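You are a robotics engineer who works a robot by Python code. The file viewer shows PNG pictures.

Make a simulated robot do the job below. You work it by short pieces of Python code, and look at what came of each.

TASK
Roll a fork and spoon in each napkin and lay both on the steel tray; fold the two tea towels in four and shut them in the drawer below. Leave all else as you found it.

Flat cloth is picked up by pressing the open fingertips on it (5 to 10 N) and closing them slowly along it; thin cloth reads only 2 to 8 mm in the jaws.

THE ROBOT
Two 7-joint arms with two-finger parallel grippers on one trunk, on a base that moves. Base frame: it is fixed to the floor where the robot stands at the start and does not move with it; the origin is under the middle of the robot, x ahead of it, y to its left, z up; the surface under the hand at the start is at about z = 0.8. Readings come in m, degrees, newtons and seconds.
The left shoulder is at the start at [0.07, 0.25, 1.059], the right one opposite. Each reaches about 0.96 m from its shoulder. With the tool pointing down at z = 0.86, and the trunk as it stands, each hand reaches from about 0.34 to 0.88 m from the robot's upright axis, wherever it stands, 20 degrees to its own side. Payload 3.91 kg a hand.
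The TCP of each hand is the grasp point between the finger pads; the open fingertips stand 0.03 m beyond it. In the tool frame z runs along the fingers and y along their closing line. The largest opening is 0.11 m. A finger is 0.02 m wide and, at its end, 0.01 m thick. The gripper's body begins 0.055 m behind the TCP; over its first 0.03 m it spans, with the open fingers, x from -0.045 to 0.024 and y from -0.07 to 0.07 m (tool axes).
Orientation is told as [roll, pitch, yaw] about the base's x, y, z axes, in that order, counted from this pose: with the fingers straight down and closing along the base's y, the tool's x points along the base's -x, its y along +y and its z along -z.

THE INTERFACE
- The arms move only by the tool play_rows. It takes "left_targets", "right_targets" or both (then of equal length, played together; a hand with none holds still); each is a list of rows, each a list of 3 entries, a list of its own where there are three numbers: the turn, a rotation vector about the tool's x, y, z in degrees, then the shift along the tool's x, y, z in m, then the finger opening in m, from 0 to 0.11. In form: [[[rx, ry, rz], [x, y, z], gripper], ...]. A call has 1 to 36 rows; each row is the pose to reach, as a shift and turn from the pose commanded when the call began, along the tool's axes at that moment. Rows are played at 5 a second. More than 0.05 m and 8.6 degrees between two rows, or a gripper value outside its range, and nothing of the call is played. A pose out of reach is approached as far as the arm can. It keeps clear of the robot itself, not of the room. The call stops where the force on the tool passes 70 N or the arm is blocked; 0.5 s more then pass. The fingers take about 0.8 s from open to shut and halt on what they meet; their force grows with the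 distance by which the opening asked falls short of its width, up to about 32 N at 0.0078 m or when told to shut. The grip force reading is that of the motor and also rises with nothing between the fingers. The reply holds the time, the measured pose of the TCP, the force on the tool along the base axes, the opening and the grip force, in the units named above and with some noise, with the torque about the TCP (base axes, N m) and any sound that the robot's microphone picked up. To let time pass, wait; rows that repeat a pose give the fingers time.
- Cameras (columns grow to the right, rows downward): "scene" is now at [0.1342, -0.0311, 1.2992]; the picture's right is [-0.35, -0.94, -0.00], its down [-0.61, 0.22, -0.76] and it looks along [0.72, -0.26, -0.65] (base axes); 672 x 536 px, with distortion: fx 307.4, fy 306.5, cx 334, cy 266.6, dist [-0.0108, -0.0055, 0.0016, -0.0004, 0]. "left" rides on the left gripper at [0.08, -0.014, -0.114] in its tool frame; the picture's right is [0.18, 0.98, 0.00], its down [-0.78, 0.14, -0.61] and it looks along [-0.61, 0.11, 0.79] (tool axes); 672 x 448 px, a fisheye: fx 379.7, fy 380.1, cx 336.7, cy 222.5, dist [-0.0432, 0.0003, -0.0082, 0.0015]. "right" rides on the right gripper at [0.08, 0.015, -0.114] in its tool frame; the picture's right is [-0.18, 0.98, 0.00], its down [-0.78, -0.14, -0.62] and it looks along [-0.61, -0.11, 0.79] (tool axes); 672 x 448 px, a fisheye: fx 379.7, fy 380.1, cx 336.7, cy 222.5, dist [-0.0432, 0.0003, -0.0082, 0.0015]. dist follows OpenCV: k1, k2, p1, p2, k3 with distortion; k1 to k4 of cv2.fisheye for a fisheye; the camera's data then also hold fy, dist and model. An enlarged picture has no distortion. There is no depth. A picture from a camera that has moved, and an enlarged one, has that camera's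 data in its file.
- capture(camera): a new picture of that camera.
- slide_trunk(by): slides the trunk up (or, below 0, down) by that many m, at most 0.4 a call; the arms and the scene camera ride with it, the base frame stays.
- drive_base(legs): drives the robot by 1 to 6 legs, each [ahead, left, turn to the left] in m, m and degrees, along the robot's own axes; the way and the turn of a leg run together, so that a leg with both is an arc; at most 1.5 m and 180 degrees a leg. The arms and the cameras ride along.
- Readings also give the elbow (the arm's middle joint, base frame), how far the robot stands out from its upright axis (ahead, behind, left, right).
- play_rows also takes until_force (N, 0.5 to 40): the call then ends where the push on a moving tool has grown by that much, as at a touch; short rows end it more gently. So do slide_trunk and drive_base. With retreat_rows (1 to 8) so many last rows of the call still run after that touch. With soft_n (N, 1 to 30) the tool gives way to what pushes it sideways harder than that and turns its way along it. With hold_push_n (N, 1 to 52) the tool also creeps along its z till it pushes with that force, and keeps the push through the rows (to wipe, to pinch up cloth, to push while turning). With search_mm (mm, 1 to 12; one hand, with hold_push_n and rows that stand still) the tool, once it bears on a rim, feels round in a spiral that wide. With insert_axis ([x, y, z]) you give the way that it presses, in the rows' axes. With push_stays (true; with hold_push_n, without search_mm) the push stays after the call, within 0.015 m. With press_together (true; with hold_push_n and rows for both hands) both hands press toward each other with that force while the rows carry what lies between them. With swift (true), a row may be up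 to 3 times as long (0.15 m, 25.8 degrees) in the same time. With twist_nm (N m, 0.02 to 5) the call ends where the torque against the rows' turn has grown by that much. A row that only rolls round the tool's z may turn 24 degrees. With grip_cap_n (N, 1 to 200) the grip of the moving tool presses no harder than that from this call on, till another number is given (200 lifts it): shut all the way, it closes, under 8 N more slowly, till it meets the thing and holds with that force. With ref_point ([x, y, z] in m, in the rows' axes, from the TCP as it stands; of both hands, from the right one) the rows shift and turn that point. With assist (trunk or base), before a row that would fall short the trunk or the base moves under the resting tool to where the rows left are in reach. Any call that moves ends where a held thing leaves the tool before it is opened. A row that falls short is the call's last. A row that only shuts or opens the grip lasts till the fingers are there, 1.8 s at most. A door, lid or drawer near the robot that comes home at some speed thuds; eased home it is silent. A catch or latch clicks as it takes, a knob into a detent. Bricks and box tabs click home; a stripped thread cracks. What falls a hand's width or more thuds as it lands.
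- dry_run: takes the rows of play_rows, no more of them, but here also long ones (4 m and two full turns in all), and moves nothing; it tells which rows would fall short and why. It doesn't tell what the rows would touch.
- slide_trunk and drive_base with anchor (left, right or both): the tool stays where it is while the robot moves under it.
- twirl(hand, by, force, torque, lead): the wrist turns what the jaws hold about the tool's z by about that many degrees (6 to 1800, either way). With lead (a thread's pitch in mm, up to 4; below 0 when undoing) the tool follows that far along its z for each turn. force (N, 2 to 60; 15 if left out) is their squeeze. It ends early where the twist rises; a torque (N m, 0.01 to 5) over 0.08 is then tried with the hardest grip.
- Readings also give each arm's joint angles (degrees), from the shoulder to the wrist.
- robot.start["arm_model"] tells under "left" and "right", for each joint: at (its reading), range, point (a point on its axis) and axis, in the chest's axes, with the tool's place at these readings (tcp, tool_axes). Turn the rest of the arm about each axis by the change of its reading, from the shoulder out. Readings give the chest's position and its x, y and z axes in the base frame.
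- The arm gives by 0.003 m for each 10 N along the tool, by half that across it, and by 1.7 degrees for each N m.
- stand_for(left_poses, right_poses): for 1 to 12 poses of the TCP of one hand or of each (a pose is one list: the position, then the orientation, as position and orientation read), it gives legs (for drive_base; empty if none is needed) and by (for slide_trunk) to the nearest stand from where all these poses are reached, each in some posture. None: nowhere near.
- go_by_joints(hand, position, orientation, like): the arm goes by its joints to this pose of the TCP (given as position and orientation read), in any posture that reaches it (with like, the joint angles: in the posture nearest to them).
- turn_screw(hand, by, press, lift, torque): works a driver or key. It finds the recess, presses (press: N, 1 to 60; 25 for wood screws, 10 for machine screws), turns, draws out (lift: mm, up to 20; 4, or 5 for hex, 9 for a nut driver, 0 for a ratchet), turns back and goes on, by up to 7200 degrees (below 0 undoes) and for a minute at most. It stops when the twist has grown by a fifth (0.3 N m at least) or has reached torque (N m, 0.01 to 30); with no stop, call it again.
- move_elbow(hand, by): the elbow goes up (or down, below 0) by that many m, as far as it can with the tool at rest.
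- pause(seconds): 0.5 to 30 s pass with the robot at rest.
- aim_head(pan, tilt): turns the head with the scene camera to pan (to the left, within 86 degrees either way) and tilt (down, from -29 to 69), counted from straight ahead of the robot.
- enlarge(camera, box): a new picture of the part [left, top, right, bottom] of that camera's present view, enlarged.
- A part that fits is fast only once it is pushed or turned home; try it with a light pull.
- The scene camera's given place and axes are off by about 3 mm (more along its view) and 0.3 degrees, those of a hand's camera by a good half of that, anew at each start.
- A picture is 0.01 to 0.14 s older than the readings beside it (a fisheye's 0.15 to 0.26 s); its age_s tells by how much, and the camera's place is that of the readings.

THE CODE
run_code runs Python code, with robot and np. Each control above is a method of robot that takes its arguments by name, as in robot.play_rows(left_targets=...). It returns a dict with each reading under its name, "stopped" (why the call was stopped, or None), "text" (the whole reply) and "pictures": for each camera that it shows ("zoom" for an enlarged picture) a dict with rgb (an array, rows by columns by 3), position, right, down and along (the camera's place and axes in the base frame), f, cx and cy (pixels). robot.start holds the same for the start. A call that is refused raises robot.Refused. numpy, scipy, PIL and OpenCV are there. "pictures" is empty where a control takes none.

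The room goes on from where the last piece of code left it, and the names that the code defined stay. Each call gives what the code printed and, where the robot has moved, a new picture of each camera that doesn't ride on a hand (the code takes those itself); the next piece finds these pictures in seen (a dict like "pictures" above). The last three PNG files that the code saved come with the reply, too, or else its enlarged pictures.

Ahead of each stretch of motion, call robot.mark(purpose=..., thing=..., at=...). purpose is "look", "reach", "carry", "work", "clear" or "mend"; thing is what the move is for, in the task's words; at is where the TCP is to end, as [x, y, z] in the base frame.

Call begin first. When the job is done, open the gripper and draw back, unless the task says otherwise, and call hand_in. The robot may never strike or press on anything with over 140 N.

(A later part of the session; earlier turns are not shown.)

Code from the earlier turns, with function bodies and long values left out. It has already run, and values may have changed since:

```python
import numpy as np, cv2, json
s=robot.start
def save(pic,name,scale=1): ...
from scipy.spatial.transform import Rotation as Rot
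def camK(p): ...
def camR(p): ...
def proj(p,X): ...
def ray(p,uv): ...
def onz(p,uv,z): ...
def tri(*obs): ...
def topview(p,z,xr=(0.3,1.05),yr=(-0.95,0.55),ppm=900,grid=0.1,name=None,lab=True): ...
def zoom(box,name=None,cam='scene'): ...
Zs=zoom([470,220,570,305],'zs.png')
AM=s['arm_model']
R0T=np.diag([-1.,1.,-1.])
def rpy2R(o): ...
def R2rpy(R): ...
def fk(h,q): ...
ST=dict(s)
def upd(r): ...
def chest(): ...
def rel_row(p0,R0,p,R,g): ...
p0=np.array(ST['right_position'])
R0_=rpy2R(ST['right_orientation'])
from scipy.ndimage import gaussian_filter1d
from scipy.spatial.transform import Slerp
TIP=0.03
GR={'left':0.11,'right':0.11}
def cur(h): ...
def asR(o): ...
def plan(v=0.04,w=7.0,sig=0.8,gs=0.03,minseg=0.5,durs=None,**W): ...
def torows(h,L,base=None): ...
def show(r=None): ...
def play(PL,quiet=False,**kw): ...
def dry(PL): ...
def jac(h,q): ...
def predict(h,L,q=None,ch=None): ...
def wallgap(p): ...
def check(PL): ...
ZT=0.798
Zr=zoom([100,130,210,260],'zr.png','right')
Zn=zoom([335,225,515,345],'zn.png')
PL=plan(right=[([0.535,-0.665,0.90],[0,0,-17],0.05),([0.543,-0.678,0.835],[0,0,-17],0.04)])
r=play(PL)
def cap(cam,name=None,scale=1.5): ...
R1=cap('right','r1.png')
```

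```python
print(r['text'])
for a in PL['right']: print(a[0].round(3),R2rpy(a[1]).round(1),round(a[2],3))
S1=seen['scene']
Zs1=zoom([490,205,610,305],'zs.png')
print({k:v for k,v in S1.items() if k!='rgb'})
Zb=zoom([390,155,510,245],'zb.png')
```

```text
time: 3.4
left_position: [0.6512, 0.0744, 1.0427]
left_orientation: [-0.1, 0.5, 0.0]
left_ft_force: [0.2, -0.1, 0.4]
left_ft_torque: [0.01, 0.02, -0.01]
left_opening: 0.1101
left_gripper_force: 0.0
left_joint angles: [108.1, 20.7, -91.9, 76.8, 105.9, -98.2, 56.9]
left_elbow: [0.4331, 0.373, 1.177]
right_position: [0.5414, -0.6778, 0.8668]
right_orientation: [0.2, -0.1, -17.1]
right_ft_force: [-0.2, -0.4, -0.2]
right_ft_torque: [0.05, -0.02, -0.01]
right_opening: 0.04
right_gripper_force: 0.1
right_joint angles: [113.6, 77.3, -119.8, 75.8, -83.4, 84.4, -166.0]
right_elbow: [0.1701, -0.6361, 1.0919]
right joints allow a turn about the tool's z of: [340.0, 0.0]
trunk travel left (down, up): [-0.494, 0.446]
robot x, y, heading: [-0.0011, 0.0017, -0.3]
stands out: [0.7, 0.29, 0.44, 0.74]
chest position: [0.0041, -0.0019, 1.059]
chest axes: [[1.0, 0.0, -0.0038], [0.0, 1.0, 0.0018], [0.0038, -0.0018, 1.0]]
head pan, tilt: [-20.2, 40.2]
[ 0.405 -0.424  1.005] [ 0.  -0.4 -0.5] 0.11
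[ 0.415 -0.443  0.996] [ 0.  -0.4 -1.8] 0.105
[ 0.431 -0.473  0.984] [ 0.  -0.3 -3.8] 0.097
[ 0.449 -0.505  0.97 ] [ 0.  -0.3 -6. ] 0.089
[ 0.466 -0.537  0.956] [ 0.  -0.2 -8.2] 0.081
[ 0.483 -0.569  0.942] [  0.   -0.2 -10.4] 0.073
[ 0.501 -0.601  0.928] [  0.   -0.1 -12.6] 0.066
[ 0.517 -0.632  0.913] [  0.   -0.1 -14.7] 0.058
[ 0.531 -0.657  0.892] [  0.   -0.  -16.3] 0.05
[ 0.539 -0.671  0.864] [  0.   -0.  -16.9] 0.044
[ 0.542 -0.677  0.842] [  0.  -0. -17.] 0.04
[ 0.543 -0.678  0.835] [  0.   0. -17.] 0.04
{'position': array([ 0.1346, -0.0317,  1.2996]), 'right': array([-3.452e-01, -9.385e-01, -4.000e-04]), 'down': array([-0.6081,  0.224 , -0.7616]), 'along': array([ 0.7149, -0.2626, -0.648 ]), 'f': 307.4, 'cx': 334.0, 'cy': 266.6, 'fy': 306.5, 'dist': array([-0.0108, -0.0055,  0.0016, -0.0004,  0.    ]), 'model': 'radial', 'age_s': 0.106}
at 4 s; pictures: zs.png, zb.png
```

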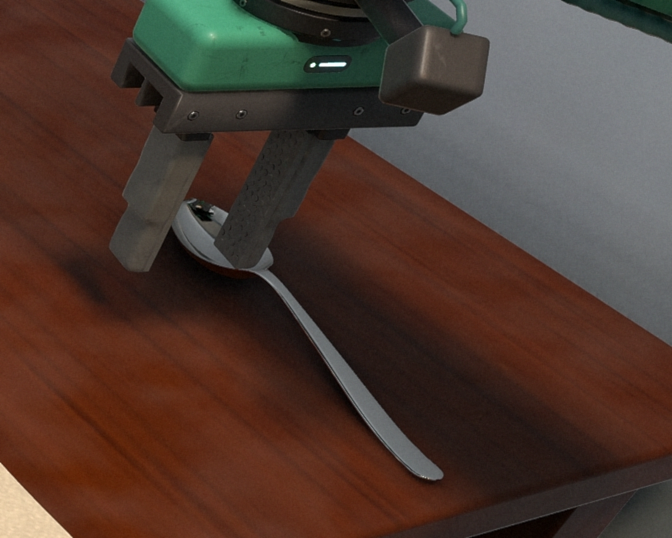

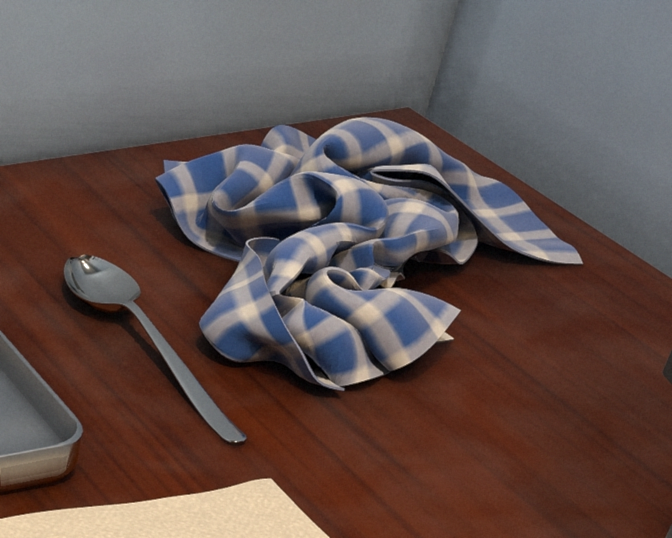

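```python
print('neck',tri((Zs1,(262,270)),(R1,(362/1.5,272/1.5))))
print(onz(Zs1,(193,199),ZT+0.014),onz(Zs1,(262,270),ZT+0.014),onz(Zs1,(432,476),ZT+0.002))
for z in (0.805,0.81,0.815): print(z,onz(R1,[(362/1.5,272/1.5),(310/1.5,130/1.5),(272/1.5,5/1.5)],z).round(4).tolist(), onz(Zs1,[(262,270),(310,330),(360,400)],z).round(4).tolist())
```

```text
neck (array([ 0.5349, -0.7314,  0.8161]), array([0.0022, 0.0022]))
[ 0.59324726 -0.75292488  0.812     ] [ 0.53604207 -0.73779831  0.812     ] [ 0.41124476 -0.70619731  0.8       ]
0.805 [[0.5415, -0.7368, 0.805], [0.4865, -0.7211, 0.805], [0.4427, -0.708, 0.805]] [[0.5418, -0.7479, 0.805], [0.4991, -0.7316, 0.805], [0.4547, -0.7118, 0.805]]
0.81 [[0.5395, -0.734, 0.81], [0.486, -0.7188, 0.81], [0.4435, -0.7061, 0.81]] [[0.5377, -0.7407, 0.81], [0.4954, -0.7246, 0.81], [0.4515, -0.705, 0.81]]
0.815 [[0.5375, -0.7313, 0.815], [0.4856, -0.7165, 0.815], [0.4443, -0.7041, 0.815]] [[0.5336, -0.7335, 0.815], [0.4917, -0.7175, 0.815], [0.4482, -0.6981, 0.815]]
at 4 s; pictures: none, as the robot has not moved
```

```python
robot.mark(purpose='reach',thing='spoon',at=[0.51,-0.7245,0.83])
PL=plan(right=[([0.513,-0.720,0.835],[0,0,-18],0.04),([0.510,-0.7245,0.811],[0,0,-18],0.036)],v=0.025,sig=0.6)
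check(PL)
r=play(PL,quiet=True)
def touch(hs,dz=0.025,f=3,step=0.004,quiet=False):
    W={}
    for h in hs:
        t,R=cur(h);n=int(np.ceil(dz/step))
        W[h]=[(t-np.array([0,0,dz*(i+1)/n]),R,GR[h]) for i in range(n)]
    return play(W,until_force=f,quiet=quiet)
r=touch(['right'],0.021,3,0.003)
R2=cap('right','r1.png')
```

```text
right 5 rows; end q [ 112.   80. -121.   72.  -84.   82. -172.] elbow [ 0.152 -0.642  1.08 ] min wall gap (centre) 0.26 err 0.0
every row is in reach
stopped: stopped in row 5 (right hand): the force on the tool changed by as much as was asked; the commanded pose now lies on the row's line, as far along as the tool got | t 6.2
left tip [0.651  0.0742 1.0125] rpy [-0.1, 0.5, -0.1] F [0.1, -0.1, 0.4] open 0.1101 gf 0.0 
    q [108.1, 20.7, -91.9, 76.8, 105.9, -98.2, 56.9] elbow [0.4331, 0.373, 1.177]
right tip [ 0.5111 -0.7242  0.8034] rpy [0.0, 0.1, -17.9] F [-0.1, -0.3, -0.2] open 0.0358 gf 0.0 
    q [110.0, 80.9, -119.4, 72.6, -84.2, 81.7, -171.6] elbow [0.1491, -0.6421, 1.0781]
base [-0.0011, 0.0017, -0.3] chest [0.004, -0.0021, 1.059] out [0.7, 0.29, 0.44, 0.78]
{"right joints allow a turn about the tool's z of": [340.0, 0.0], 'stopped in row 5 (right hand)': "the force on the tool changed by as much as was asked; the commanded pose now lies on the row's line, as far along as the tool got"}
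at 6 s; pictures: scene, r1.png
```

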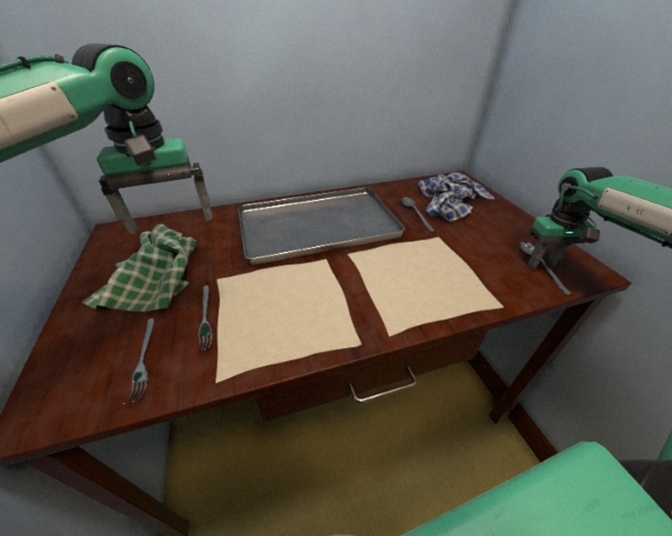

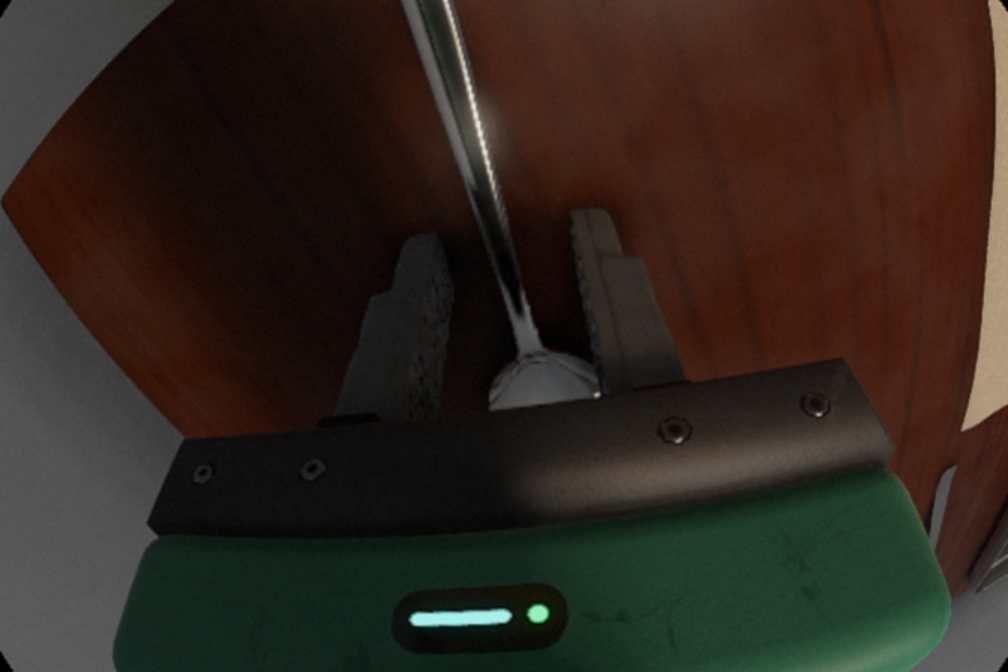

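```python
def grip(G,dz=0.0,n=4,quiet=False,**kw):
    W={}
    for h,g in G.items():
        t,R=cur(h);g0=GR[h]
        W[h]=[(t+np.array([0,0,dz]),R,g0+(g-g0)*min(1,(i+1)/max(1,n-1))) for i in range(n)]
    return play(W,quiet=quiet,**kw)
r=grip({'right':0.0},dz=0.0025,grip_cap_n=20)
if 0.003<ST['right_opening']<0.014:
    robot.mark(purpose='carry',thing='spoon',at=[0.635,-0.421,0.838])
    PL=plan(right=[([0.515,-0.715,0.865],[0,0,-24],0),([0.63,-0.44,0.87],[0,0,-92],0),([0.635,-0.421,0.83],[0,0,-94],0)],v=0.035)
    check(PL)
    r=play(PL)
    R3=cap('right','r1.png')
    Zn=zoom([335,195,515,345],'zn.png')
```

```text
stopped: None | t 8.4
left tip [0.6509 0.0742 1.0127] rpy [-0.1, 0.5, -0.1] F [0.1, -0.2, 0.3] open 0.1101 gf 0.2 
    q [108.1, 20.7, -91.9, 76.7, 105.9, -98.2, 56.9] elbow [0.433, 0.3721, 1.177]
right tip [ 0.5105 -0.7243  0.8056] rpy [-0.3, 0.1, -17.9] F [-0.8, -0.8, 1.9] open 0.0058 gf 19.0 
    q [110.1, 80.9, -119.1, 72.8, -84.6, 82.1, -171.4] elbow [0.1491, -0.6421, 1.0781]
base [-0.0011, 0.0017, -0.3] chest [0.0038, -0.002, 1.059] out [0.7, 0.29, 0.44, 0.78]
{'left_mean force': [0.07, -0.12, 0.33], 'right_mean force': [-0.49, -0.09, 0.93], "right joints allow a turn about the tool's z of": [340.0, 0.0]}
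right 16 rows; end q [ 107.   55. -117.   86.  -79.   78.  -59.] elbow [ 0.304 -0.57   1.123] min wall gap (centre) 0.26 err 0.0001
every row is in reach
stopped: None | t 12.1
left tip [0.651  0.074  1.0127] rpy [-0.1, 0.5, -0.1] F [0.2, 0.1, 0.3] open 0.1101 gf 0.2 
    q [108.2, 20.6, -91.8, 76.8, 105.9, -98.3, 57.0] elbow [0.432, 0.372, 1.1772]
right tip [ 0.635  -0.4214  0.8299] rpy [0.0, 0.4, -93.9] F [-0.1, -0.3, -0.7] open 0.0058 gf 19.6 
    q [107.8, 56.2, -116.8, 87.1, -79.3, 78.4, -58.6] elbow [0.2989, -0.572, 1.122]
base [-0.0011, 0.0017, -0.3] chest [0.0049, -0.0014, 1.0582] out [0.7, 0.29, 0.44, 0.65]
{"right joints allow a turn about the tool's z of": [230.0, -110.0]}
at 12 s; pictures: scene, r1.png, zn.png
```

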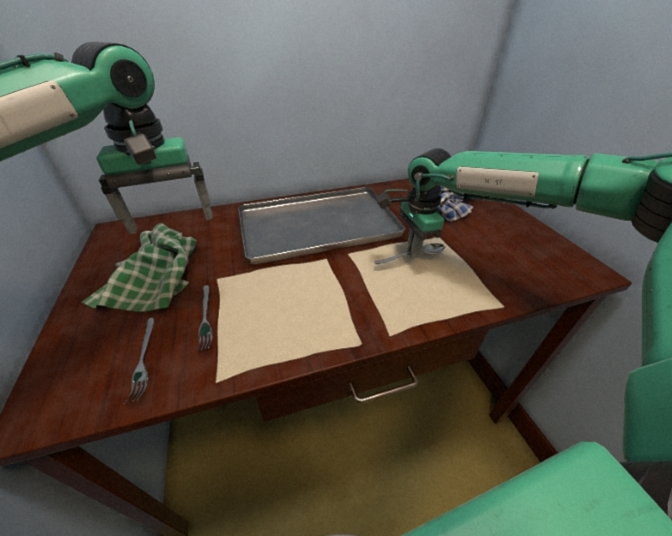

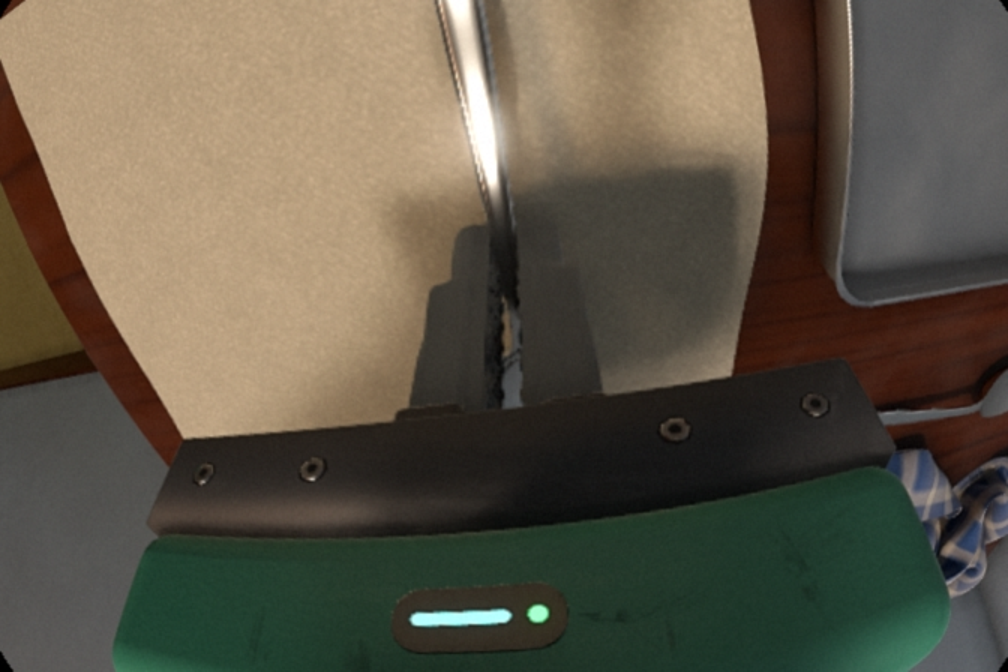

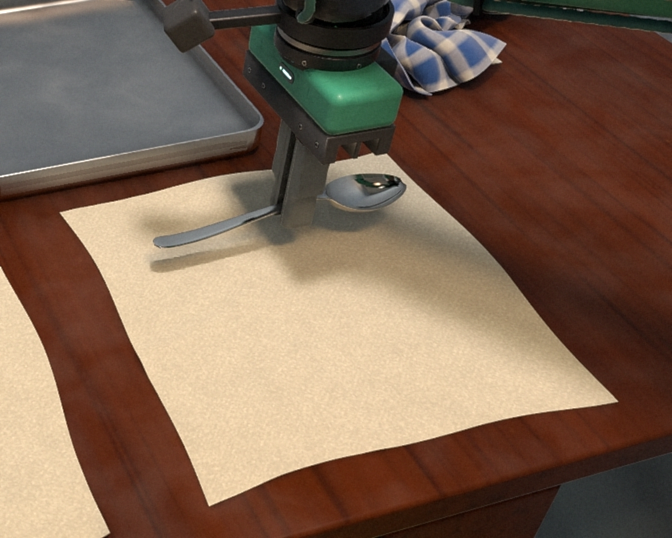

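```python
robot.mark(purpose='carry',thing='spoon',at=[0.635,-0.421,0.838])
PL=plan(right=[([0.635,-0.421,0.8075],[0,0,-94],0)],v=0.012,sig=0.5)
r=play(PL)
robot.mark(purpose='clear',thing='spoon',at=[0.68,-0.32,0.95])
PL=plan(right=[(None,None,0.022),([0.635,-0.421,0.85],None,0.03),([0.68,-0.32,0.92],[0,0,-20],0.04)],durs=[3,0,0],sig=0.6,w=8)
check(PL)
r=play(PL)
Zn=zoom([335,195,515,345],'zn.png')
print(robot.stand_for(right_poses=[[0.84,-0.567,0.835,0,0,-7],[0.445,-0.51,0.83,0,0,-4],[0.462,-0.175,0.83,0,0,-4],[0.65,-0.09,0.83,0,0,-94]],left_poses=[[0.58,0.19,0.83,0,0,0],[0.475,0.035,0.83,0,0,-4],[0.46,-0.30,0.83,0,0,-4],[0.635,-0.42,0.84,0,0,86],[0.71,-0.32,0.83,0,0,-4]])['text'])
```

```text
stopped: None | t 13.2
left tip [0.6509 0.0742 1.0126] rpy [-0.1, 0.5, -0.1] F [0.3, 0.1, 0.3] open 0.1101 gf 0.1 
    q [108.2, 20.6, -91.8, 76.8, 105.9, -98.3, 57.0] elbow [0.4329, 0.3721, 1.1772]
right tip [ 0.6355 -0.4208  0.8076] rpy [0.0, -0.5, -94.4] F [-0.8, 0.0, -0.2] open 0.0058 gf 19.5 
    q [105.7, 55.7, -117.3, 87.1, -80.9, 76.5, -57.3] elbow [0.3039, -0.5701, 1.1152]
base [-0.0011, 0.0017, -0.3] chest [0.0048, -0.0013, 1.0582] out [0.7, 0.29, 0.44, 0.65]
{"right joints allow a turn about the tool's z of": [230.0, -110.0]}
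right 16 rows; end q [ 109.   43. -108.   79.  -76.   87. -126.] elbow [ 0.362 -0.509  1.151] min wall gap (centre) 0.339 err 0.0001
every row is in reach
stopped: None | t 17.3
left tip [0.651  0.0744 1.0126] rpy [-0.1, 0.5, -0.1] F [0.3, -0.1, 0.2] open 0.1101 gf 0.1 
    q [108.2, 20.6, -91.8, 76.8, 105.9, -98.3, 57.1] elbow [0.432, 0.372, 1.1771]
right tip [ 0.6794 -0.3205  0.9207] rpy [0.2, 0.3, -19.7] F [-0.1, -0.3, 0.0] open 0.0397 gf 0.0 
    q [109.2, 43.6, -108.0, 80.3, -75.5, 87.8, -126.1] elbow [0.3578, -0.512, 1.152]
base [-0.0011, 0.0017, -0.3] chest [0.0051, -0.0009, 1.0582] out [0.73, 0.29, 0.44, 0.6]
{"right joints allow a turn about the tool's z of": [300.0, -40.0]}
legs: [[0.225, -0.225, 0.0]]
by: 0.2
at 17 s; pictures: scene, zn.png
```

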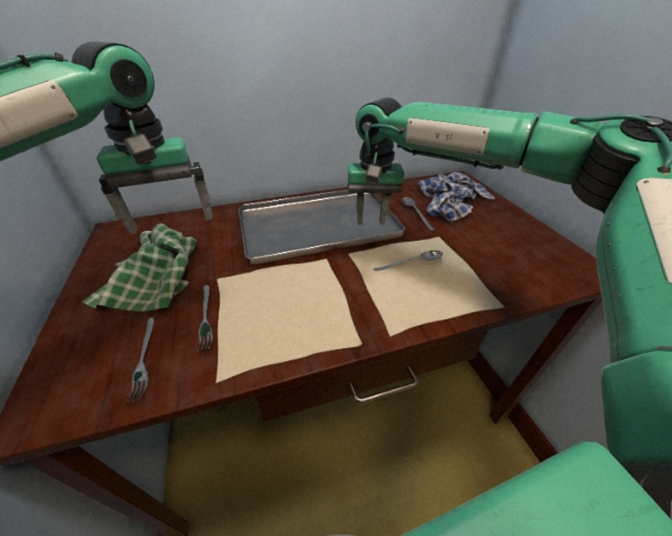

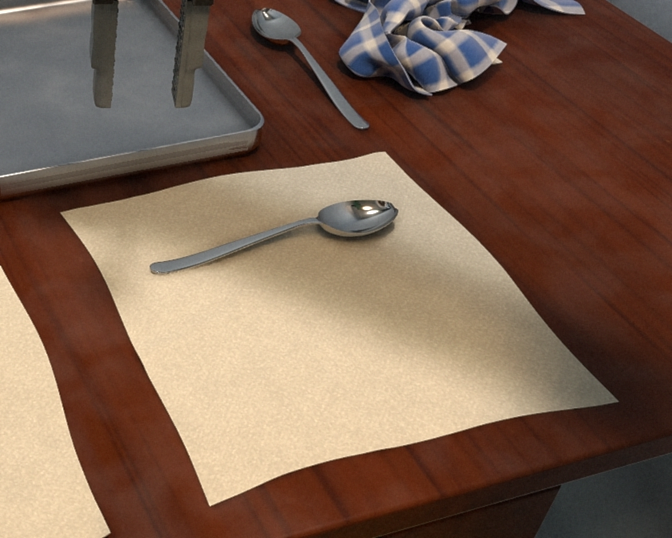

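```python
def simseq(h,poses,bx,by,bz,hd=-2.5,q=None):
    Rc=Rot.from_euler('z',hd,degrees=True).as_matrix();c=np.array([bx,by,bz])
    q=np.array(ST[h+'_joint angles'] if q is None else q,float)
    p,R,_=fk(h,q);R=Rc@R;t=Rc@p+c+R[:,2]*TIP
    for tip,o in poses:
        tip=np.array(tip,float);R1=rpy2R(o);sl=Slerp([0,1],Rot.from_matrix([R,R1]))
        L=[(t+(tip-t)*u,sl(u).as_matrix(),0) for u in np.linspace(0,1,16)[1:]]
        res=predict(h,L,q,(c,Rc));q=res[-1][0];t,R=tip,R1
        print('  ',h,tip,o,'q',q.round(0),'elb',res[-1][1].round(2),'gap',min(wallgap(a[1]) for a in res),'err',round(res[-1][2],3))
for bx,bz in((0.12,1.06),(0.13,1.2)):
    print(bx,bz)
    simseq('left',[([0.62,0.08,0.805],[0,0,-3]),([0.635,-0.42,0.81],[0,0,86]),([0.58,0.19,0.805],[0,0,-3]),([0.65,-0.08,0.81],[0,0,86]),([0.725,0.01,0.8],[0,0,-4]),([0.475,0.03,0.8],[0,0,-4]),([0.71,-0.32,0.8],[0,0,-4]),([0.46,-0.3,0.8],[0,0,-4])],bx,-0.24,bz)
    simseq('right',[([0.84,-0.567,0.805],[0,0,-7]),([0.65,-0.09,0.81],[0,0,-94]),([0.72,-0.19,0.8],[0,0,-4]),([0.462,-0.175,0.8],[0,0,-4]),([0.70,-0.52,0.8],[0,0,-4]),([0.445,-0.51,0.8],[0,0,-4]),([0.92,-0.26,0.81],[0,0,-94])],bx,-0.24,bz)
```

```text
0.12 1.06
   left [0.62  0.08  0.805] [0, 0, -3] q [  95.   67. -102.  118.   88.  -83.   50.] elb [0.38 0.36 1.07] gap 0.073 err 0.0
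   left [ 0.635 -0.42   0.81 ] [0, 0, 86] q [ 92.  -4. -97.  81.  93. -84. 173.] elb [ 0.59 -0.05  1.07] gap 0.087 err 0.0
   left [0.58  0.19  0.805] [0, 0, -3] q [  97.   84. -103.  119.   88.  -84.   35.] elb [0.28 0.4  1.06] gap 0.039 err 0.0
   left [ 0.65 -0.08  0.81] [0, 0, 86] q [  94.   44. -100.  112.   90.  -82.  157.] elb [0.51 0.26 1.08] gap 0.042 err 0.0
   left [0.725 0.01  0.8  ] [0, 0, -4] q [  93.   49. -101.   99.   91.  -82.   48.] elb [0.48 0.29 1.07] gap 0.144 err 0.0
   left [0.475 0.03  0.8  ] [0, 0, -4] q [  94.   72. -104.  143.   83.  -83.   70.] elb [0.35 0.38 1.07] gap 0.06 err 0.0
   left [ 0.71 -0.32  0.8 ] [0, 0, -4] q [ 91.   8. -97.  81.  92. -83.  71.] elb [0.6  0.03 1.06] gap 0.075 err 0.0
   left [ 0.46 -0.3   0.8 ] [0, 0, -4] q [ 92.  10. -98. 122.  87. -82. 111.] elb [0.6  0.04 1.07] gap 0.369 err 0.0
   right [ 0.84  -0.567  0.805] [0, 0, -7] q [  96.   34. -109.   65.  -78.   79. -146.] elb [ 0.51 -0.71  1.09] gap 0.152 err 0.0
   right [ 0.65 -0.09  0.81] [0, 0, -94] q [ 102.   -8. -109.   78.  -74.   73.   -7.] elb [ 0.56 -0.43  1.14] gap 0.207 err 0.0
   right [ 0.72 -0.19  0.8 ] [0, 0, -4] q [  97.    4. -106.   78.  -80.   77. -107.] elb [ 0.57 -0.52  1.1 ] gap 0.4 err 0.0
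   right [ 0.462 -0.175  0.8  ] [0, 0, -4] q [ 102.    3. -106.  119.  -86.   71.  -65.] elb [ 0.57 -0.51  1.14] gap 0.382 err 0.0
   right [ 0.7  -0.52  0.8 ] [0, 0, -4] q [ 103.   45. -114.  100.  -83.   74. -127.] elb [ 0.45 -0.78  1.12] gap 0.139 err 0.0
   right [ 0.445 -0.51   0.8  ] [0, 0, -4] q [ 108.   65. -119.  145.  -96.   76. -100.] elb [ 0.34 -0.85  1.11] gap 0.056 err 0.0
   right [ 0.92 -0.26  0.81] [0, 0, -94] q [  86.  -25. -108.  -12.  -73.   90.  -75.] elb [ 0.56 -0.38  1.05] gap 0.076 err 0.012
0.13 1.2
   left [0.62  0.08  0.805] [0, 0, -3] q [  83.   64. -110.  114.   76.  -68.   53.] elb [0.41 0.35 1.17] gap 0.083 err 0.0
   left [ 0.635 -0.42   0.81 ] [0, 0, 86] q [ 73.  -4. -96.  77.  75. -82. 171.] elb [ 0.59 -0.06  1.09] gap 0.098 err 0.0
   left [0.58  0.19  0.805] [0, 0, -3] q [  84.   79. -112.  115.   76.  -65.   38.] elb [0.31 0.39 1.18] gap 0.044 err 0.0
   left [ 0.65 -0.08  0.81] [0, 0, 86] q [  79.   42. -102.  109.   75.  -74.  158.] elb [0.52 0.25 1.14] gap 0.048 err 0.0
   left [0.725 0.01  0.8  ] [0, 0, -4] q [  83.   47. -107.   95.   82.  -69.   49.] elb [0.5  0.27 1.16] gap 0.156 err 0.0
   left [0.475 0.03  0.8  ] [0, 0, -4] q [  78.   67. -115.  137.   59.  -70.   74.] elb [0.39 0.36 1.16] gap 0.072 err 0.0
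   left [ 0.71 -0.32  0.8 ] [0, 0, -4] q [  78.    7. -101.   77.   81.  -76.   71.] elb [0.6  0.02 1.11] gap 0.089 err 0.0
   left [ 0.46 -0.3   0.8 ] [0, 0, -4] q [  75.   10. -107.  117.   68.  -80.  110.] elb [0.59 0.04 1.09] gap 0.376 err 0.0
   right [ 0.84  -0.567  0.805] [0, 0, -7] q [  85.   32. -111.   62.  -82.   67. -147.] elb [ 0.52 -0.7   1.17] gap 0.151 err 0.0
   right [ 0.65 -0.09  0.81] [0, 0, -94] q [  86.   -9. -112.   75.  -88.   68.   -5.] elb [ 0.58 -0.43  1.17] gap 0.22 err 0.0
   right [ 0.72 -0.19  0.8 ] [0, 0, -4] q [  85.    2. -112.   74.  -88.   67. -106.] elb [ 0.58 -0.5   1.16] gap 0.416 err 0.0
   right [ 0.462 -0.175  0.8  ] [0, 0, -4] q [  87.   -0. -117.  113. -104.   67.  -61.] elb [ 0.58 -0.49  1.17] gap 0.402 err 0.0
   right [ 0.7  -0.52  0.8 ] [0, 0, -4] q [  95.   41. -125.   96.  -89.   58. -125.] elb [ 0.49 -0.75  1.22] gap 0.164 err 0.0
   right [ 0.445 -0.51   0.8  ] [0, 0, -4] q [  95.   57. -135.  138. -121.   61.  -90.] elb [ 0.4  -0.83  1.21] gap 0.085 err 0.0
   right [ 0.92 -0.26  0.81] [0, 0, -94] q [  79.  -12. -107.   15.  -78.   76.  -61.] elb [ 0.58 -0.49  1.14] gap 0.104 err 0.068
at 17 s; pictures: none, as the robot has not moved
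```

```python
def swivel(h,q,dz):
    q=np.array(q,float);p0,Ra,pts,J=jac(h,q);z0=pts[3][2]
    rng=np.array(AM[h]['range'])
    for it in range(400):
        p,RT,pts,J=jac(h,q)
        rem=z0+dz-pts[3][2]
        if abs(rem)<0.003:break
        n=np.linalg.svd(J)[2][-1]
        d=jac(h,q+n*0.1)[2][3][2]-pts[3][2]
        e=np.r_[p0-p,Rot.from_matrix(Ra@RT.T).as_rotvec()]
        q2=q+n*0.7*np.sign(d*rem)+np.degrees(np.linalg.pinv(J)@e)
        if (q2<rng[:,0]).any() or (q2>rng[:,1]).any():break
        q=q2
    return q
def seqfrom(h,poses,bx,by,bz,dz,hd=-2.5):
    Rc=Rot.from_euler('z',hd,degrees=True).as_matrix();c=np.array([bx,by,bz])
    q=np.array(ST[h+'_joint angles']);p,R,_=fk(h,q);R=Rc@R;t=Rc@p+c+R[:,2]*TIP
    t1=t.copy();t1[2]=0.92
    q=predict(h,[(t+(t1-t)*u,R,0) for u in np.linspace(0,1,8)],q,(c,Rc))[-1][0]
    q=swivel(h,q,dz);print(h,'start q',q.round(0),(Rc@fk(h,q)[2][3]+c).round(2))
    simseq(h,poses,bx,by,bz,hd,q)
PLft=[([0.62,0.08,0.805],[0,0,-3]),([0.635,-0.42,0.81],[0,0,86]),([0.58,0.19,0.805],[0,0,-3]),([0.65,-0.08,0.81],[0,0,86]),([0.725,0.01,0.8],[0,0,-4]),([0.475,0.03,0.8],[0,0,-4]),([0.71,-0.32,0.8],[0,0,-4]),([0.46,-0.3,0.8],[0,0,-4])]
PRt=[([0.84,-0.567,0.805],[0,0,-7]),([0.65,-0.09,0.81],[0,0,-94]),([0.72,-0.19,0.8],[0,0,-4]),([0.462,-0.175,0.8],[0,0,-4]),([0.70,-0.52,0.8],[0,0,-4]),([0.445,-0.51,0.8],[0,0,-4])]
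for bx,bz,dz in((0.11,1.25,-0.15),(0.11,1.12,0.13)):
    print(bx,bz,dz)
    seqfrom('left',PLft,bx,-0.24,bz,dz);seqfrom('right',PRt,bx,-0.24,bz,dz)
```

```text
0.11 1.25 -0.15
left start q [  62.   18.  -64.   81.   61. -101.   54.] [0.54 0.1  1.08]
   left [0.62  0.08  0.805] [0, 0, -3] q [ 40.  58. -61. 107.  62. -82.  43.] elb [0.35 0.33 1.08] gap 0.105 err 0.0
   left [ 0.635 -0.42   0.81 ] [0, 0, 86] q [  44.  -11.  -60.   69.   34. -100.  150.] elb [ 0.46 -0.1   0.98] gap 0.121 err 0.0
   left [0.58  0.19  0.805] [0, 0, -3] q [ 32.  73. -58. 108.  68. -73.  33.] elb [0.29 0.38 1.14] gap 0.058 err 0.0
   left [ 0.65 -0.08  0.81] [0, 0, 86] q [ 38.  33. -53. 101.  50. -99. 139.] elb [0.42 0.21 0.99] gap 0.064 err 0.0
   left [0.725 0.01  0.8  ] [0, 0, -4] q [ 50.  41. -65.  87.  62. -85.  39.] elb [0.44 0.25 1.06] gap 0.184 err 0.0
   left [0.475 0.03  0.8  ] [0, 0, -4] q [ 32.  64. -69. 129.  52. -81.  62.] elb [0.31 0.35 1.09] gap 0.084 err 0.0
   left [ 0.71 -0.32  0.8 ] [0, 0, -4] q [ 55.   3. -71.  69.  52. -91.  58.] elb [ 0.52 -0.    1.03] gap 0.1 err 0.0
   left [ 0.46 -0.3   0.8 ] [0, 0, -4] q [  40.   13.  -80.  111.   43. -103.   86.] elb [0.45 0.06 0.95] gap 0.368 err 0.0
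right start q [  62.   41.  -62.   79. -112.   95. -128.] [ 0.44 -0.75  1.12]
   right [ 0.84  -0.567  0.805] [0, 0, -7] q [  62.   26.  -67.   50. -115.   82. -155.] elb [ 0.49 -0.66  1.09] gap 0.165 err 0.0
   right [ 0.65 -0.09  0.81] [0, 0, -94] q [  48.  -11.  -66.   66. -140.   97.  -24.] elb [ 0.47 -0.41  1.  ] gap 0.253 err 0.0
   right [ 0.72 -0.19  0.8 ] [0, 0, -4] q [  59.    1.  -77.   65. -123.   87. -118.] elb [ 0.51 -0.49  1.05] gap 0.422 err 0.0
   right [ 0.462 -0.175  0.8  ] [0, 0, -4] q [  46.    8.  -85.  107. -133.   99.  -85.] elb [ 0.45 -0.54  0.98] gap 0.371 err 0.0
   right [ 0.7  -0.52  0.8 ] [0, 0, -4] q [  55.   41.  -73.   88. -115.   82. -134.] elb [ 0.42 -0.75  1.08] gap 0.162 err 0.0
   right [ 0.445 -0.51   0.8  ] [0, 0, -4] q [  40.   61.  -79.  130. -129.   80. -109.] elb [ 0.29 -0.84  1.09] gap 0.069 err 0.0
0.11 1.12 0.13
left start q [ 118.   14. -131.   83.  124.  -64.   51.] [0.54 0.07 1.29]
   left [0.62  0.08  0.805] [0, 0, -3] q [ 126.   47. -155.  115.  100.  -48.   49.] elb [0.43 0.29 1.27] gap 0.146 err 0.0
   left [ 0.635 -0.42   0.81 ] [0, 0, 86] q [ 112.  -17. -134.   77.  131.  -51.  160.] elb [ 0.54 -0.14  1.25] gap 0.169 err 0.0
   left [0.58  0.19  0.805] [0, 0, -3] q [ 141.   61. -172.  116.   98.  -50.   35.] elb [0.34 0.35 1.26] gap 0.087 err 0.0
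   left [ 0.65 -0.08  0.81] [0, 0, 86] q [ 123.   19. -152.  109.  117.  -38.  147.] elb [0.52 0.12 1.32] gap 0.097 err 0.0
   left [0.725 0.01  0.8  ] [0, 0, -4] q [ 113.   36. -141.   96.  109.  -53.   43.] elb [0.51 0.22 1.24] gap 0.212 err 0.0
   left [0.475 0.03  0.8  ] [0, 0, -4] q [ 128.   50. -158.  139.   77.  -49.   78.] elb [0.42 0.3  1.27] gap 0.134 err 0.0
   left [ 0.71 -0.32  0.8 ] [0, 0, -4] q [ 102.    1. -124.   78.  112.  -61.   66.] elb [ 0.58 -0.02  1.19] gap 0.157 err 0.0
   left [ 0.46 -0.3   0.8 ] [0, 0, -4] q [ 115.   -4. -127.  119.   97.  -46.  110.] elb [ 0.55 -0.05  1.28] gap 0.438 err 0.0
right start q [ 124.   32. -147.   82.  -52.   62. -135.] [ 0.45 -0.7   1.3 ]
   right [ 0.84  -0.567  0.805] [0, 0, -7] q [ 104.   23. -141.   60.  -52.   60. -155.] elb [ 0.52 -0.65  1.2 ] gap 0.214 err 0.0
   right [ 0.65 -0.09  0.81] [0, 0, -94] q [ 119.  -28. -146.   75.  -25.   45.  -31.] elb [ 0.49 -0.31  1.28] gap 0.274 err 0.0
   right [ 0.72 -0.19  0.8 ] [0, 0, -4] q [ 108.   -8. -136.   74.  -52.   53. -118.] elb [ 0.55 -0.44  1.23] gap 0.479 err 0.0
   right [ 0.462 -0.175  0.8  ] [0, 0, -4] q [ 130.  -21. -135.  116.  -58.   26.  -80.] elb [ 0.46 -0.35  1.35] gap 0.479 err 0.0
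   right [ 0.7  -0.52  0.8 ] [0, 0, -4] q [ 118.   26. -152.   96.  -59.   44. -137.] elb [ 0.48 -0.67  1.28] gap 0.242 err 0.0
   right [ 0.445 -0.51   0.8  ] [0, 0, -4] q [ 133.   22. -171.  141. -107.   23.  -79.] elb [ 0.44 -0.65  1.36] gap 0.238 err 0.0
at 17 s; pictures: none, as the robot has not moved
```

```python
for bx,bz,dz in((0.13,1.28,-0.25),(0.13,1.22,-0.22)):
    print(bx,bz,dz)
    seqfrom('left',PLft,bx,-0.24,bz,dz);seqfrom('right',PRt,bx,-0.24,bz,dz)
```

```text
0.13 1.28 -0.25
left start q [  43.    3.  -31.   79.   25. -115.   34.] [0.49 0.   1.  ]
   left [0.62  0.08  0.805] [0, 0, -3] q [   8.   33.  -14.  107.   35. -104.   21.] elb [0.29 0.22 0.95] gap 0.221 err 0.0
   left [ 0.635 -0.42   0.81 ] [0, 0, 86] q [  21.  -30.  -26.   70.  -15. -103.  121.] elb [ 0.34 -0.2   0.97] gap 0.247 err 0.0
   left [0.58  0.19  0.805] [0, 0, -3] q [ -3.  42.  -2. 108.  43. -99.  13.] elb [0.22 0.28 0.98] gap 0.166 err 0.0
   left [ 0.65 -0.08  0.81] [0, 0, 86] q [  12.   -1.   -9.  102.    1. -115.   98.] elb [ 0.31 -0.01  0.89] gap 0.18 err 0.0
   left [0.725 0.01  0.8  ] [0, 0, -4] q [  25.   23.  -24.   89.   31. -103.   20.] elb [0.39 0.15 0.95] gap 0.284 err 0.0
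   left [0.475 0.03  0.8  ] [0, 0, -4] q [ -11.   35.  -16.  128.   30. -103.   32.] elb [0.17 0.24 0.95] gap 0.209 err 0.0
   left [ 0.71 -0.32  0.8 ] [0, 0, -4] q [  34.   -8.  -39.   70.   16. -102.   39.] elb [ 0.44 -0.07  0.96] gap 0.227 err 0.0
   left [ 0.46 -0.3   0.8 ] [0, 0, -4] q [   7.   -0.  -52.  110.    6. -114.   53.] elb [ 0.27 -0.01  0.89] gap 0.452 err 0.0
right start q [  44.   26.  -26.   78. -141.  109. -142.] [ 0.44 -0.67  1.03]
   right [ 0.84  -0.567  0.805] [0, 0, -7] q [  48.   19.  -34.   53. -144.   91. -162.] elb [ 0.47 -0.62  1.04] gap 0.245 err 0.0
   right [ 0.65 -0.09  0.81] [0, 0, -94] q [  27.  -24.  -36.   67. -182.  103.  -46.] elb [ 0.37 -0.32  0.97] gap 0.3 err 0.0
   right [ 0.72 -0.19  0.8 ] [0, 0, -4] q [  40.   -6.  -49.   66. -154.   98. -131.] elb [ 0.45 -0.44  0.99] gap 0.471 err 0.0
   right [ 0.462 -0.175  0.8  ] [0, 0, -4] q [  16.    1.  -62.  106. -164.  112. -112.] elb [ 0.3  -0.49  0.9 ] gap 0.421 err 0.0
   right [ 0.7  -0.52  0.8 ] [0, 0, -4] q [  30.   29.  -36.   89. -140.   98. -148.] elb [ 0.37 -0.68  0.98] gap 0.229 err 0.0
   right [ 0.445 -0.51   0.8  ] [0, 0, -4] q [  -2.   45.  -33.  129. -145.   97. -130.] elb [ 0.18 -0.77  0.99] gap 0.136 err 0.0
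0.13 1.22 -0.22
left start q [  53.   11.  -44.   82.   45. -115.   46.] [0.54 0.05 1.  ]
   left [0.62  0.08  0.805] [0, 0, -3] q [  19.   49.  -29.  112.   52. -101.   36.] elb [0.33 0.3  0.97] gap 0.141 err 0.0
   left [ 0.635 -0.42   0.81 ] [0, 0, 86] q [  31.  -20.  -41.   75.    7. -112.  136.] elb [ 0.41 -0.15  0.91] gap 0.163 err 0.0
   left [0.58  0.19  0.805] [0, 0, -3] q [  2.  62. -15. 113.  60. -91.  27.] elb [0.25 0.36 1.03] gap 0.082 err 0.0
   left [ 0.65 -0.08  0.81] [0, 0, 86] q [  22.   16.  -25.  107.   27. -119.  121.] elb [0.37 0.1  0.87] gap 0.093 err 0.0
   left [0.725 0.01  0.8  ] [0, 0, -4] q [  36.   35.  -40.   94.   49. -102.   33.] elb [0.43 0.22 0.96] gap 0.214 err 0.0
   left [0.475 0.03  0.8  ] [0, 0, -4] q [  5.  56. -34. 135.  48. -97.  53.] elb [0.26 0.33 0.99] gap 0.111 err 0.0
   left [ 0.71 -0.32  0.8 ] [0, 0, -4] q [  45.   -1.  -53.   76.   35. -104.   52.] elb [ 0.5  -0.03  0.95] gap 0.134 err 0.0
   left [ 0.46 -0.3   0.8 ] [0, 0, -4] q [  24.    6.  -64.  115.   28. -118.   74.] elb [0.38 0.02 0.86] gap 0.411 err 0.0
right start q [  53.   34.  -38.   81. -127.  109. -134.] [ 0.46 -0.71  1.03]
   right [ 0.84  -0.567  0.805] [0, 0, -7] q [  54.   25.  -46.   60. -131.   94. -156.] elb [ 0.48 -0.66  1.01] gap 0.203 err 0.0
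   right [ 0.65 -0.09  0.81] [0, 0, -94] q [  35.  -18.  -47.   73. -165.  110.  -35.] elb [ 0.42 -0.36  0.92] gap 0.259 err 0.0
   right [ 0.72 -0.19  0.8 ] [0, 0, -4] q [  49.   -1.  -59.   72. -139.  100. -122.] elb [ 0.5  -0.48  0.97] gap 0.436 err 0.0
   right [ 0.462 -0.175  0.8  ] [0, 0, -4] q [  30.    4.  -70.  112. -147.  115.  -96.] elb [ 0.39 -0.51  0.88] gap 0.402 err 0.0
   right [ 0.7  -0.52  0.8 ] [0, 0, -4] q [  40.   37.  -48.   94. -127.   98. -139.] elb [ 0.4  -0.73  0.98] gap 0.181 err 0.0
   right [ 0.445 -0.51   0.8  ] [0, 0, -4] q [  15.   57.  -47.  136. -132.   95. -116.] elb [ 0.24 -0.82  1.  ] gap 0.084 err 0.0
at 17 s; pictures: none, as the robot has not moved
```

```python
robot.mark(purpose='reach',thing='spoon and fork',at=[0.785,-0.59,0.95])
r=upd(robot.drive_base(legs=[[0.126,-0.238,-2.2]]));show(r)
if not r['stopped']:
    r=upd(robot.slide_trunk(by=0.23,anchor='both'));show(r)
    r=upd(robot.aim_head(pan=0,tilt=52));show(r)
```

```text
stopped: None | t 19.6
left tip [ 0.7755 -0.1915  1.0123] rpy [-0.1, 0.5, -2.3] F [0.6, -0.1, 0.2] open 0.1101 gf 0.1 
    q [108.2, 20.6, -91.8, 76.8, 105.9, -98.3, 57.1] elbow [0.5681, 0.1149, 1.1771]
right tip [ 0.788  -0.5874  0.9197] rpy [0.2, 0.3, -22.0] F [-0.2, -0.2, -0.4] open 0.0397 gf 0.0 
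    q [109.2, 43.7, -108.0, 80.3, -75.6, 87.8, -126.0] elbow [0.4591, -0.7661, 1.152]
base [0.123, -0.2397, -2.3] chest [0.1267, -0.2416, 1.058] out [0.73, 0.29, 0.44, 0.6]
stopped: None | t 23.5
left tip [ 0.7753 -0.1905  1.0112] rpy [-0.1, 0.5, -2.2] F [0.2, 0.3, 0.0] open 0.1101 gf 0.0 
    q [91.9, 22.1, -100.6, 82.6, 93.3, -80.4, 60.0] elbow [0.584, 0.1251, 1.2949]
right tip [ 0.7879 -0.5871  0.9186] rpy [0.1, 0.3, -21.9] F [-0.2, -0.4, -0.4] open 0.0397 gf 0.0 
    q [90.8, 41.4, -113.9, 77.6, -84.0, 67.3, -125.4] elbow [0.4851, -0.7551, 1.2829]
base [0.123, -0.2397, -2.3] chest [0.1275, -0.2414, 1.2862] out [0.74, 0.29, 0.46, 0.58]
stopped: None | t 24.7
left tip [ 0.7754 -0.1909  1.0119] rpy [-0.1, 0.5, -2.2] F [0.1, 0.3, 0.3] open 0.1101 gf 0.0 
    q [91.9, 22.1, -100.6, 82.6, 93.4, -80.4, 60.0] elbow [0.584, 0.125, 1.296]
right tip [ 0.788  -0.5873  0.9193] rpy [0.1, 0.2, -21.9] F [-0.3, -0.2, -0.3] open 0.0397 gf 0.0 
    q [90.9, 41.4, -113.8, 77.7, -84.0, 67.3, -125.4] elbow [0.4851, -0.7551, 1.2829]
base [0.123, -0.2397, -2.3] chest [0.1276, -0.2415, 1.2861] out [0.74, 0.29, 0.46, 0.58]
at 25 s; pictures: scene
```

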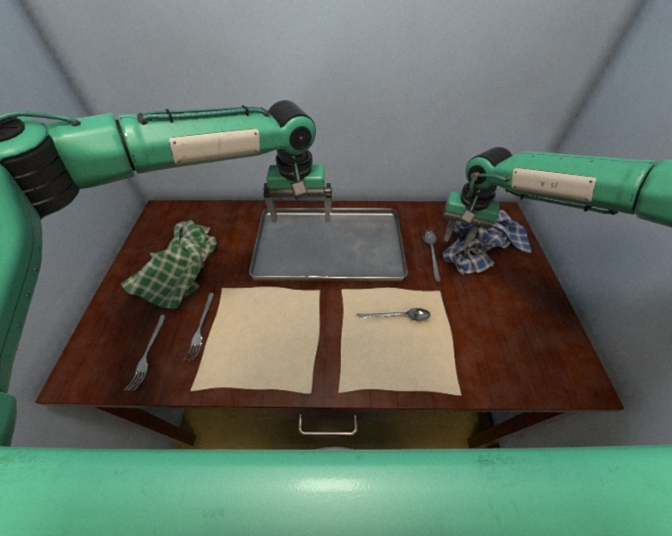

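```python
S2=seen['scene']
ZT=0.80
topview(S2,ZT,xr=(0.33,1.15),yr=(-0.95,0.45),ppm=950,name='t0.png')
Zf=zoom([110,280,240,400],'zf.png')
Zs=zoom([335,215,475,335],'zs.png')
c,_=chest()
for h,P,dz in(('left',PLft,-0.23),('right',PRt,-0.21)):
    q=swivel(h,ST[h+'_joint angles'],dz);print(h,q.round(0))
    simseq(h,P,c[0],c[1],c[2],-2.3,q)
```

```text
left [  58.   13.  -47.   83.   51. -115.   49.]
   left [0.62  0.08  0.805] [0, 0, -3] q [ 21.  51. -41. 106.  52. -89.  37.] elb [0.33 0.3  1.05] gap 0.134 err 0.0
   left [ 0.635 -0.42   0.81 ] [0, 0, 86] q [  31.  -18.  -45.   69.   11. -102.  138.] elb [ 0.4  -0.14  0.97] gap 0.154 err 0.0
   left [0.58  0.19  0.805] [0, 0, -3] q [  9.  65. -32. 107.  59. -78.  28.] elb [0.26 0.36 1.11] gap 0.078 err 0.0
   left [ 0.65 -0.08  0.81] [0, 0, 86] q [  21.   21.  -33.  101.   30. -107.  124.] elb [0.36 0.13 0.94] gap 0.087 err 0.0
   left [0.725 0.01  0.8  ] [0, 0, -4] q [ 36.  36. -48.  87.  49. -91.  33.] elb [0.42 0.22 1.03] gap 0.212 err 0.0
   left [0.475 0.03  0.8  ] [0, 0, -4] q [  9.  58. -47. 127.  43. -85.  54.] elb [0.27 0.33 1.06] gap 0.106 err 0.0
   left [ 0.71 -0.32  0.8 ] [0, 0, -4] q [ 44.  -0. -58.  69.  36. -95.  51.] elb [ 0.49 -0.02  1.01] gap 0.126 err 0.0
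   left [ 0.46 -0.3   0.8 ] [0, 0, -4] q [  23.    9.  -68.  109.   27. -108.   73.] elb [0.37 0.05 0.92] gap 0.389 err 0.0
right [  49.   34.  -41.   78. -128.  102. -135.]
   right [ 0.84  -0.567  0.805] [0, 0, -7] q [  52.   23.  -48.   52. -132.   86. -158.] elb [ 0.48 -0.65  1.07] gap 0.203 err 0.0
   right [ 0.65 -0.09  0.81] [0, 0, -94] q [  33.  -18.  -48.   66. -166.  101.  -37.] elb [ 0.41 -0.37  0.98] gap 0.273 err 0.0
   right [ 0.72 -0.19  0.8 ] [0, 0, -4] q [  46.   -2.  -61.   65. -141.   93. -124.] elb [ 0.48 -0.47  1.02] gap 0.443 err 0.0
   right [ 0.462 -0.175  0.8  ] [0, 0, -4] q [  27.    6.  -72.  105. -152.  106. -100.] elb [ 0.37 -0.52  0.93] gap 0.388 err 0.0
   right [ 0.7  -0.52  0.8 ] [0, 0, -4] q [  38.   36.  -52.   88. -129.   90. -140.] elb [ 0.39 -0.72  1.03] gap 0.188 err 0.0
   right [ 0.445 -0.51   0.8  ] [0, 0, -4] q [  14.   56.  -54.  128. -138.   86. -118.] elb [ 0.24 -0.82  1.06] gap 0.089 err 0.0
at 25 s; pictures: t0.png, zf.png, zs.png
```

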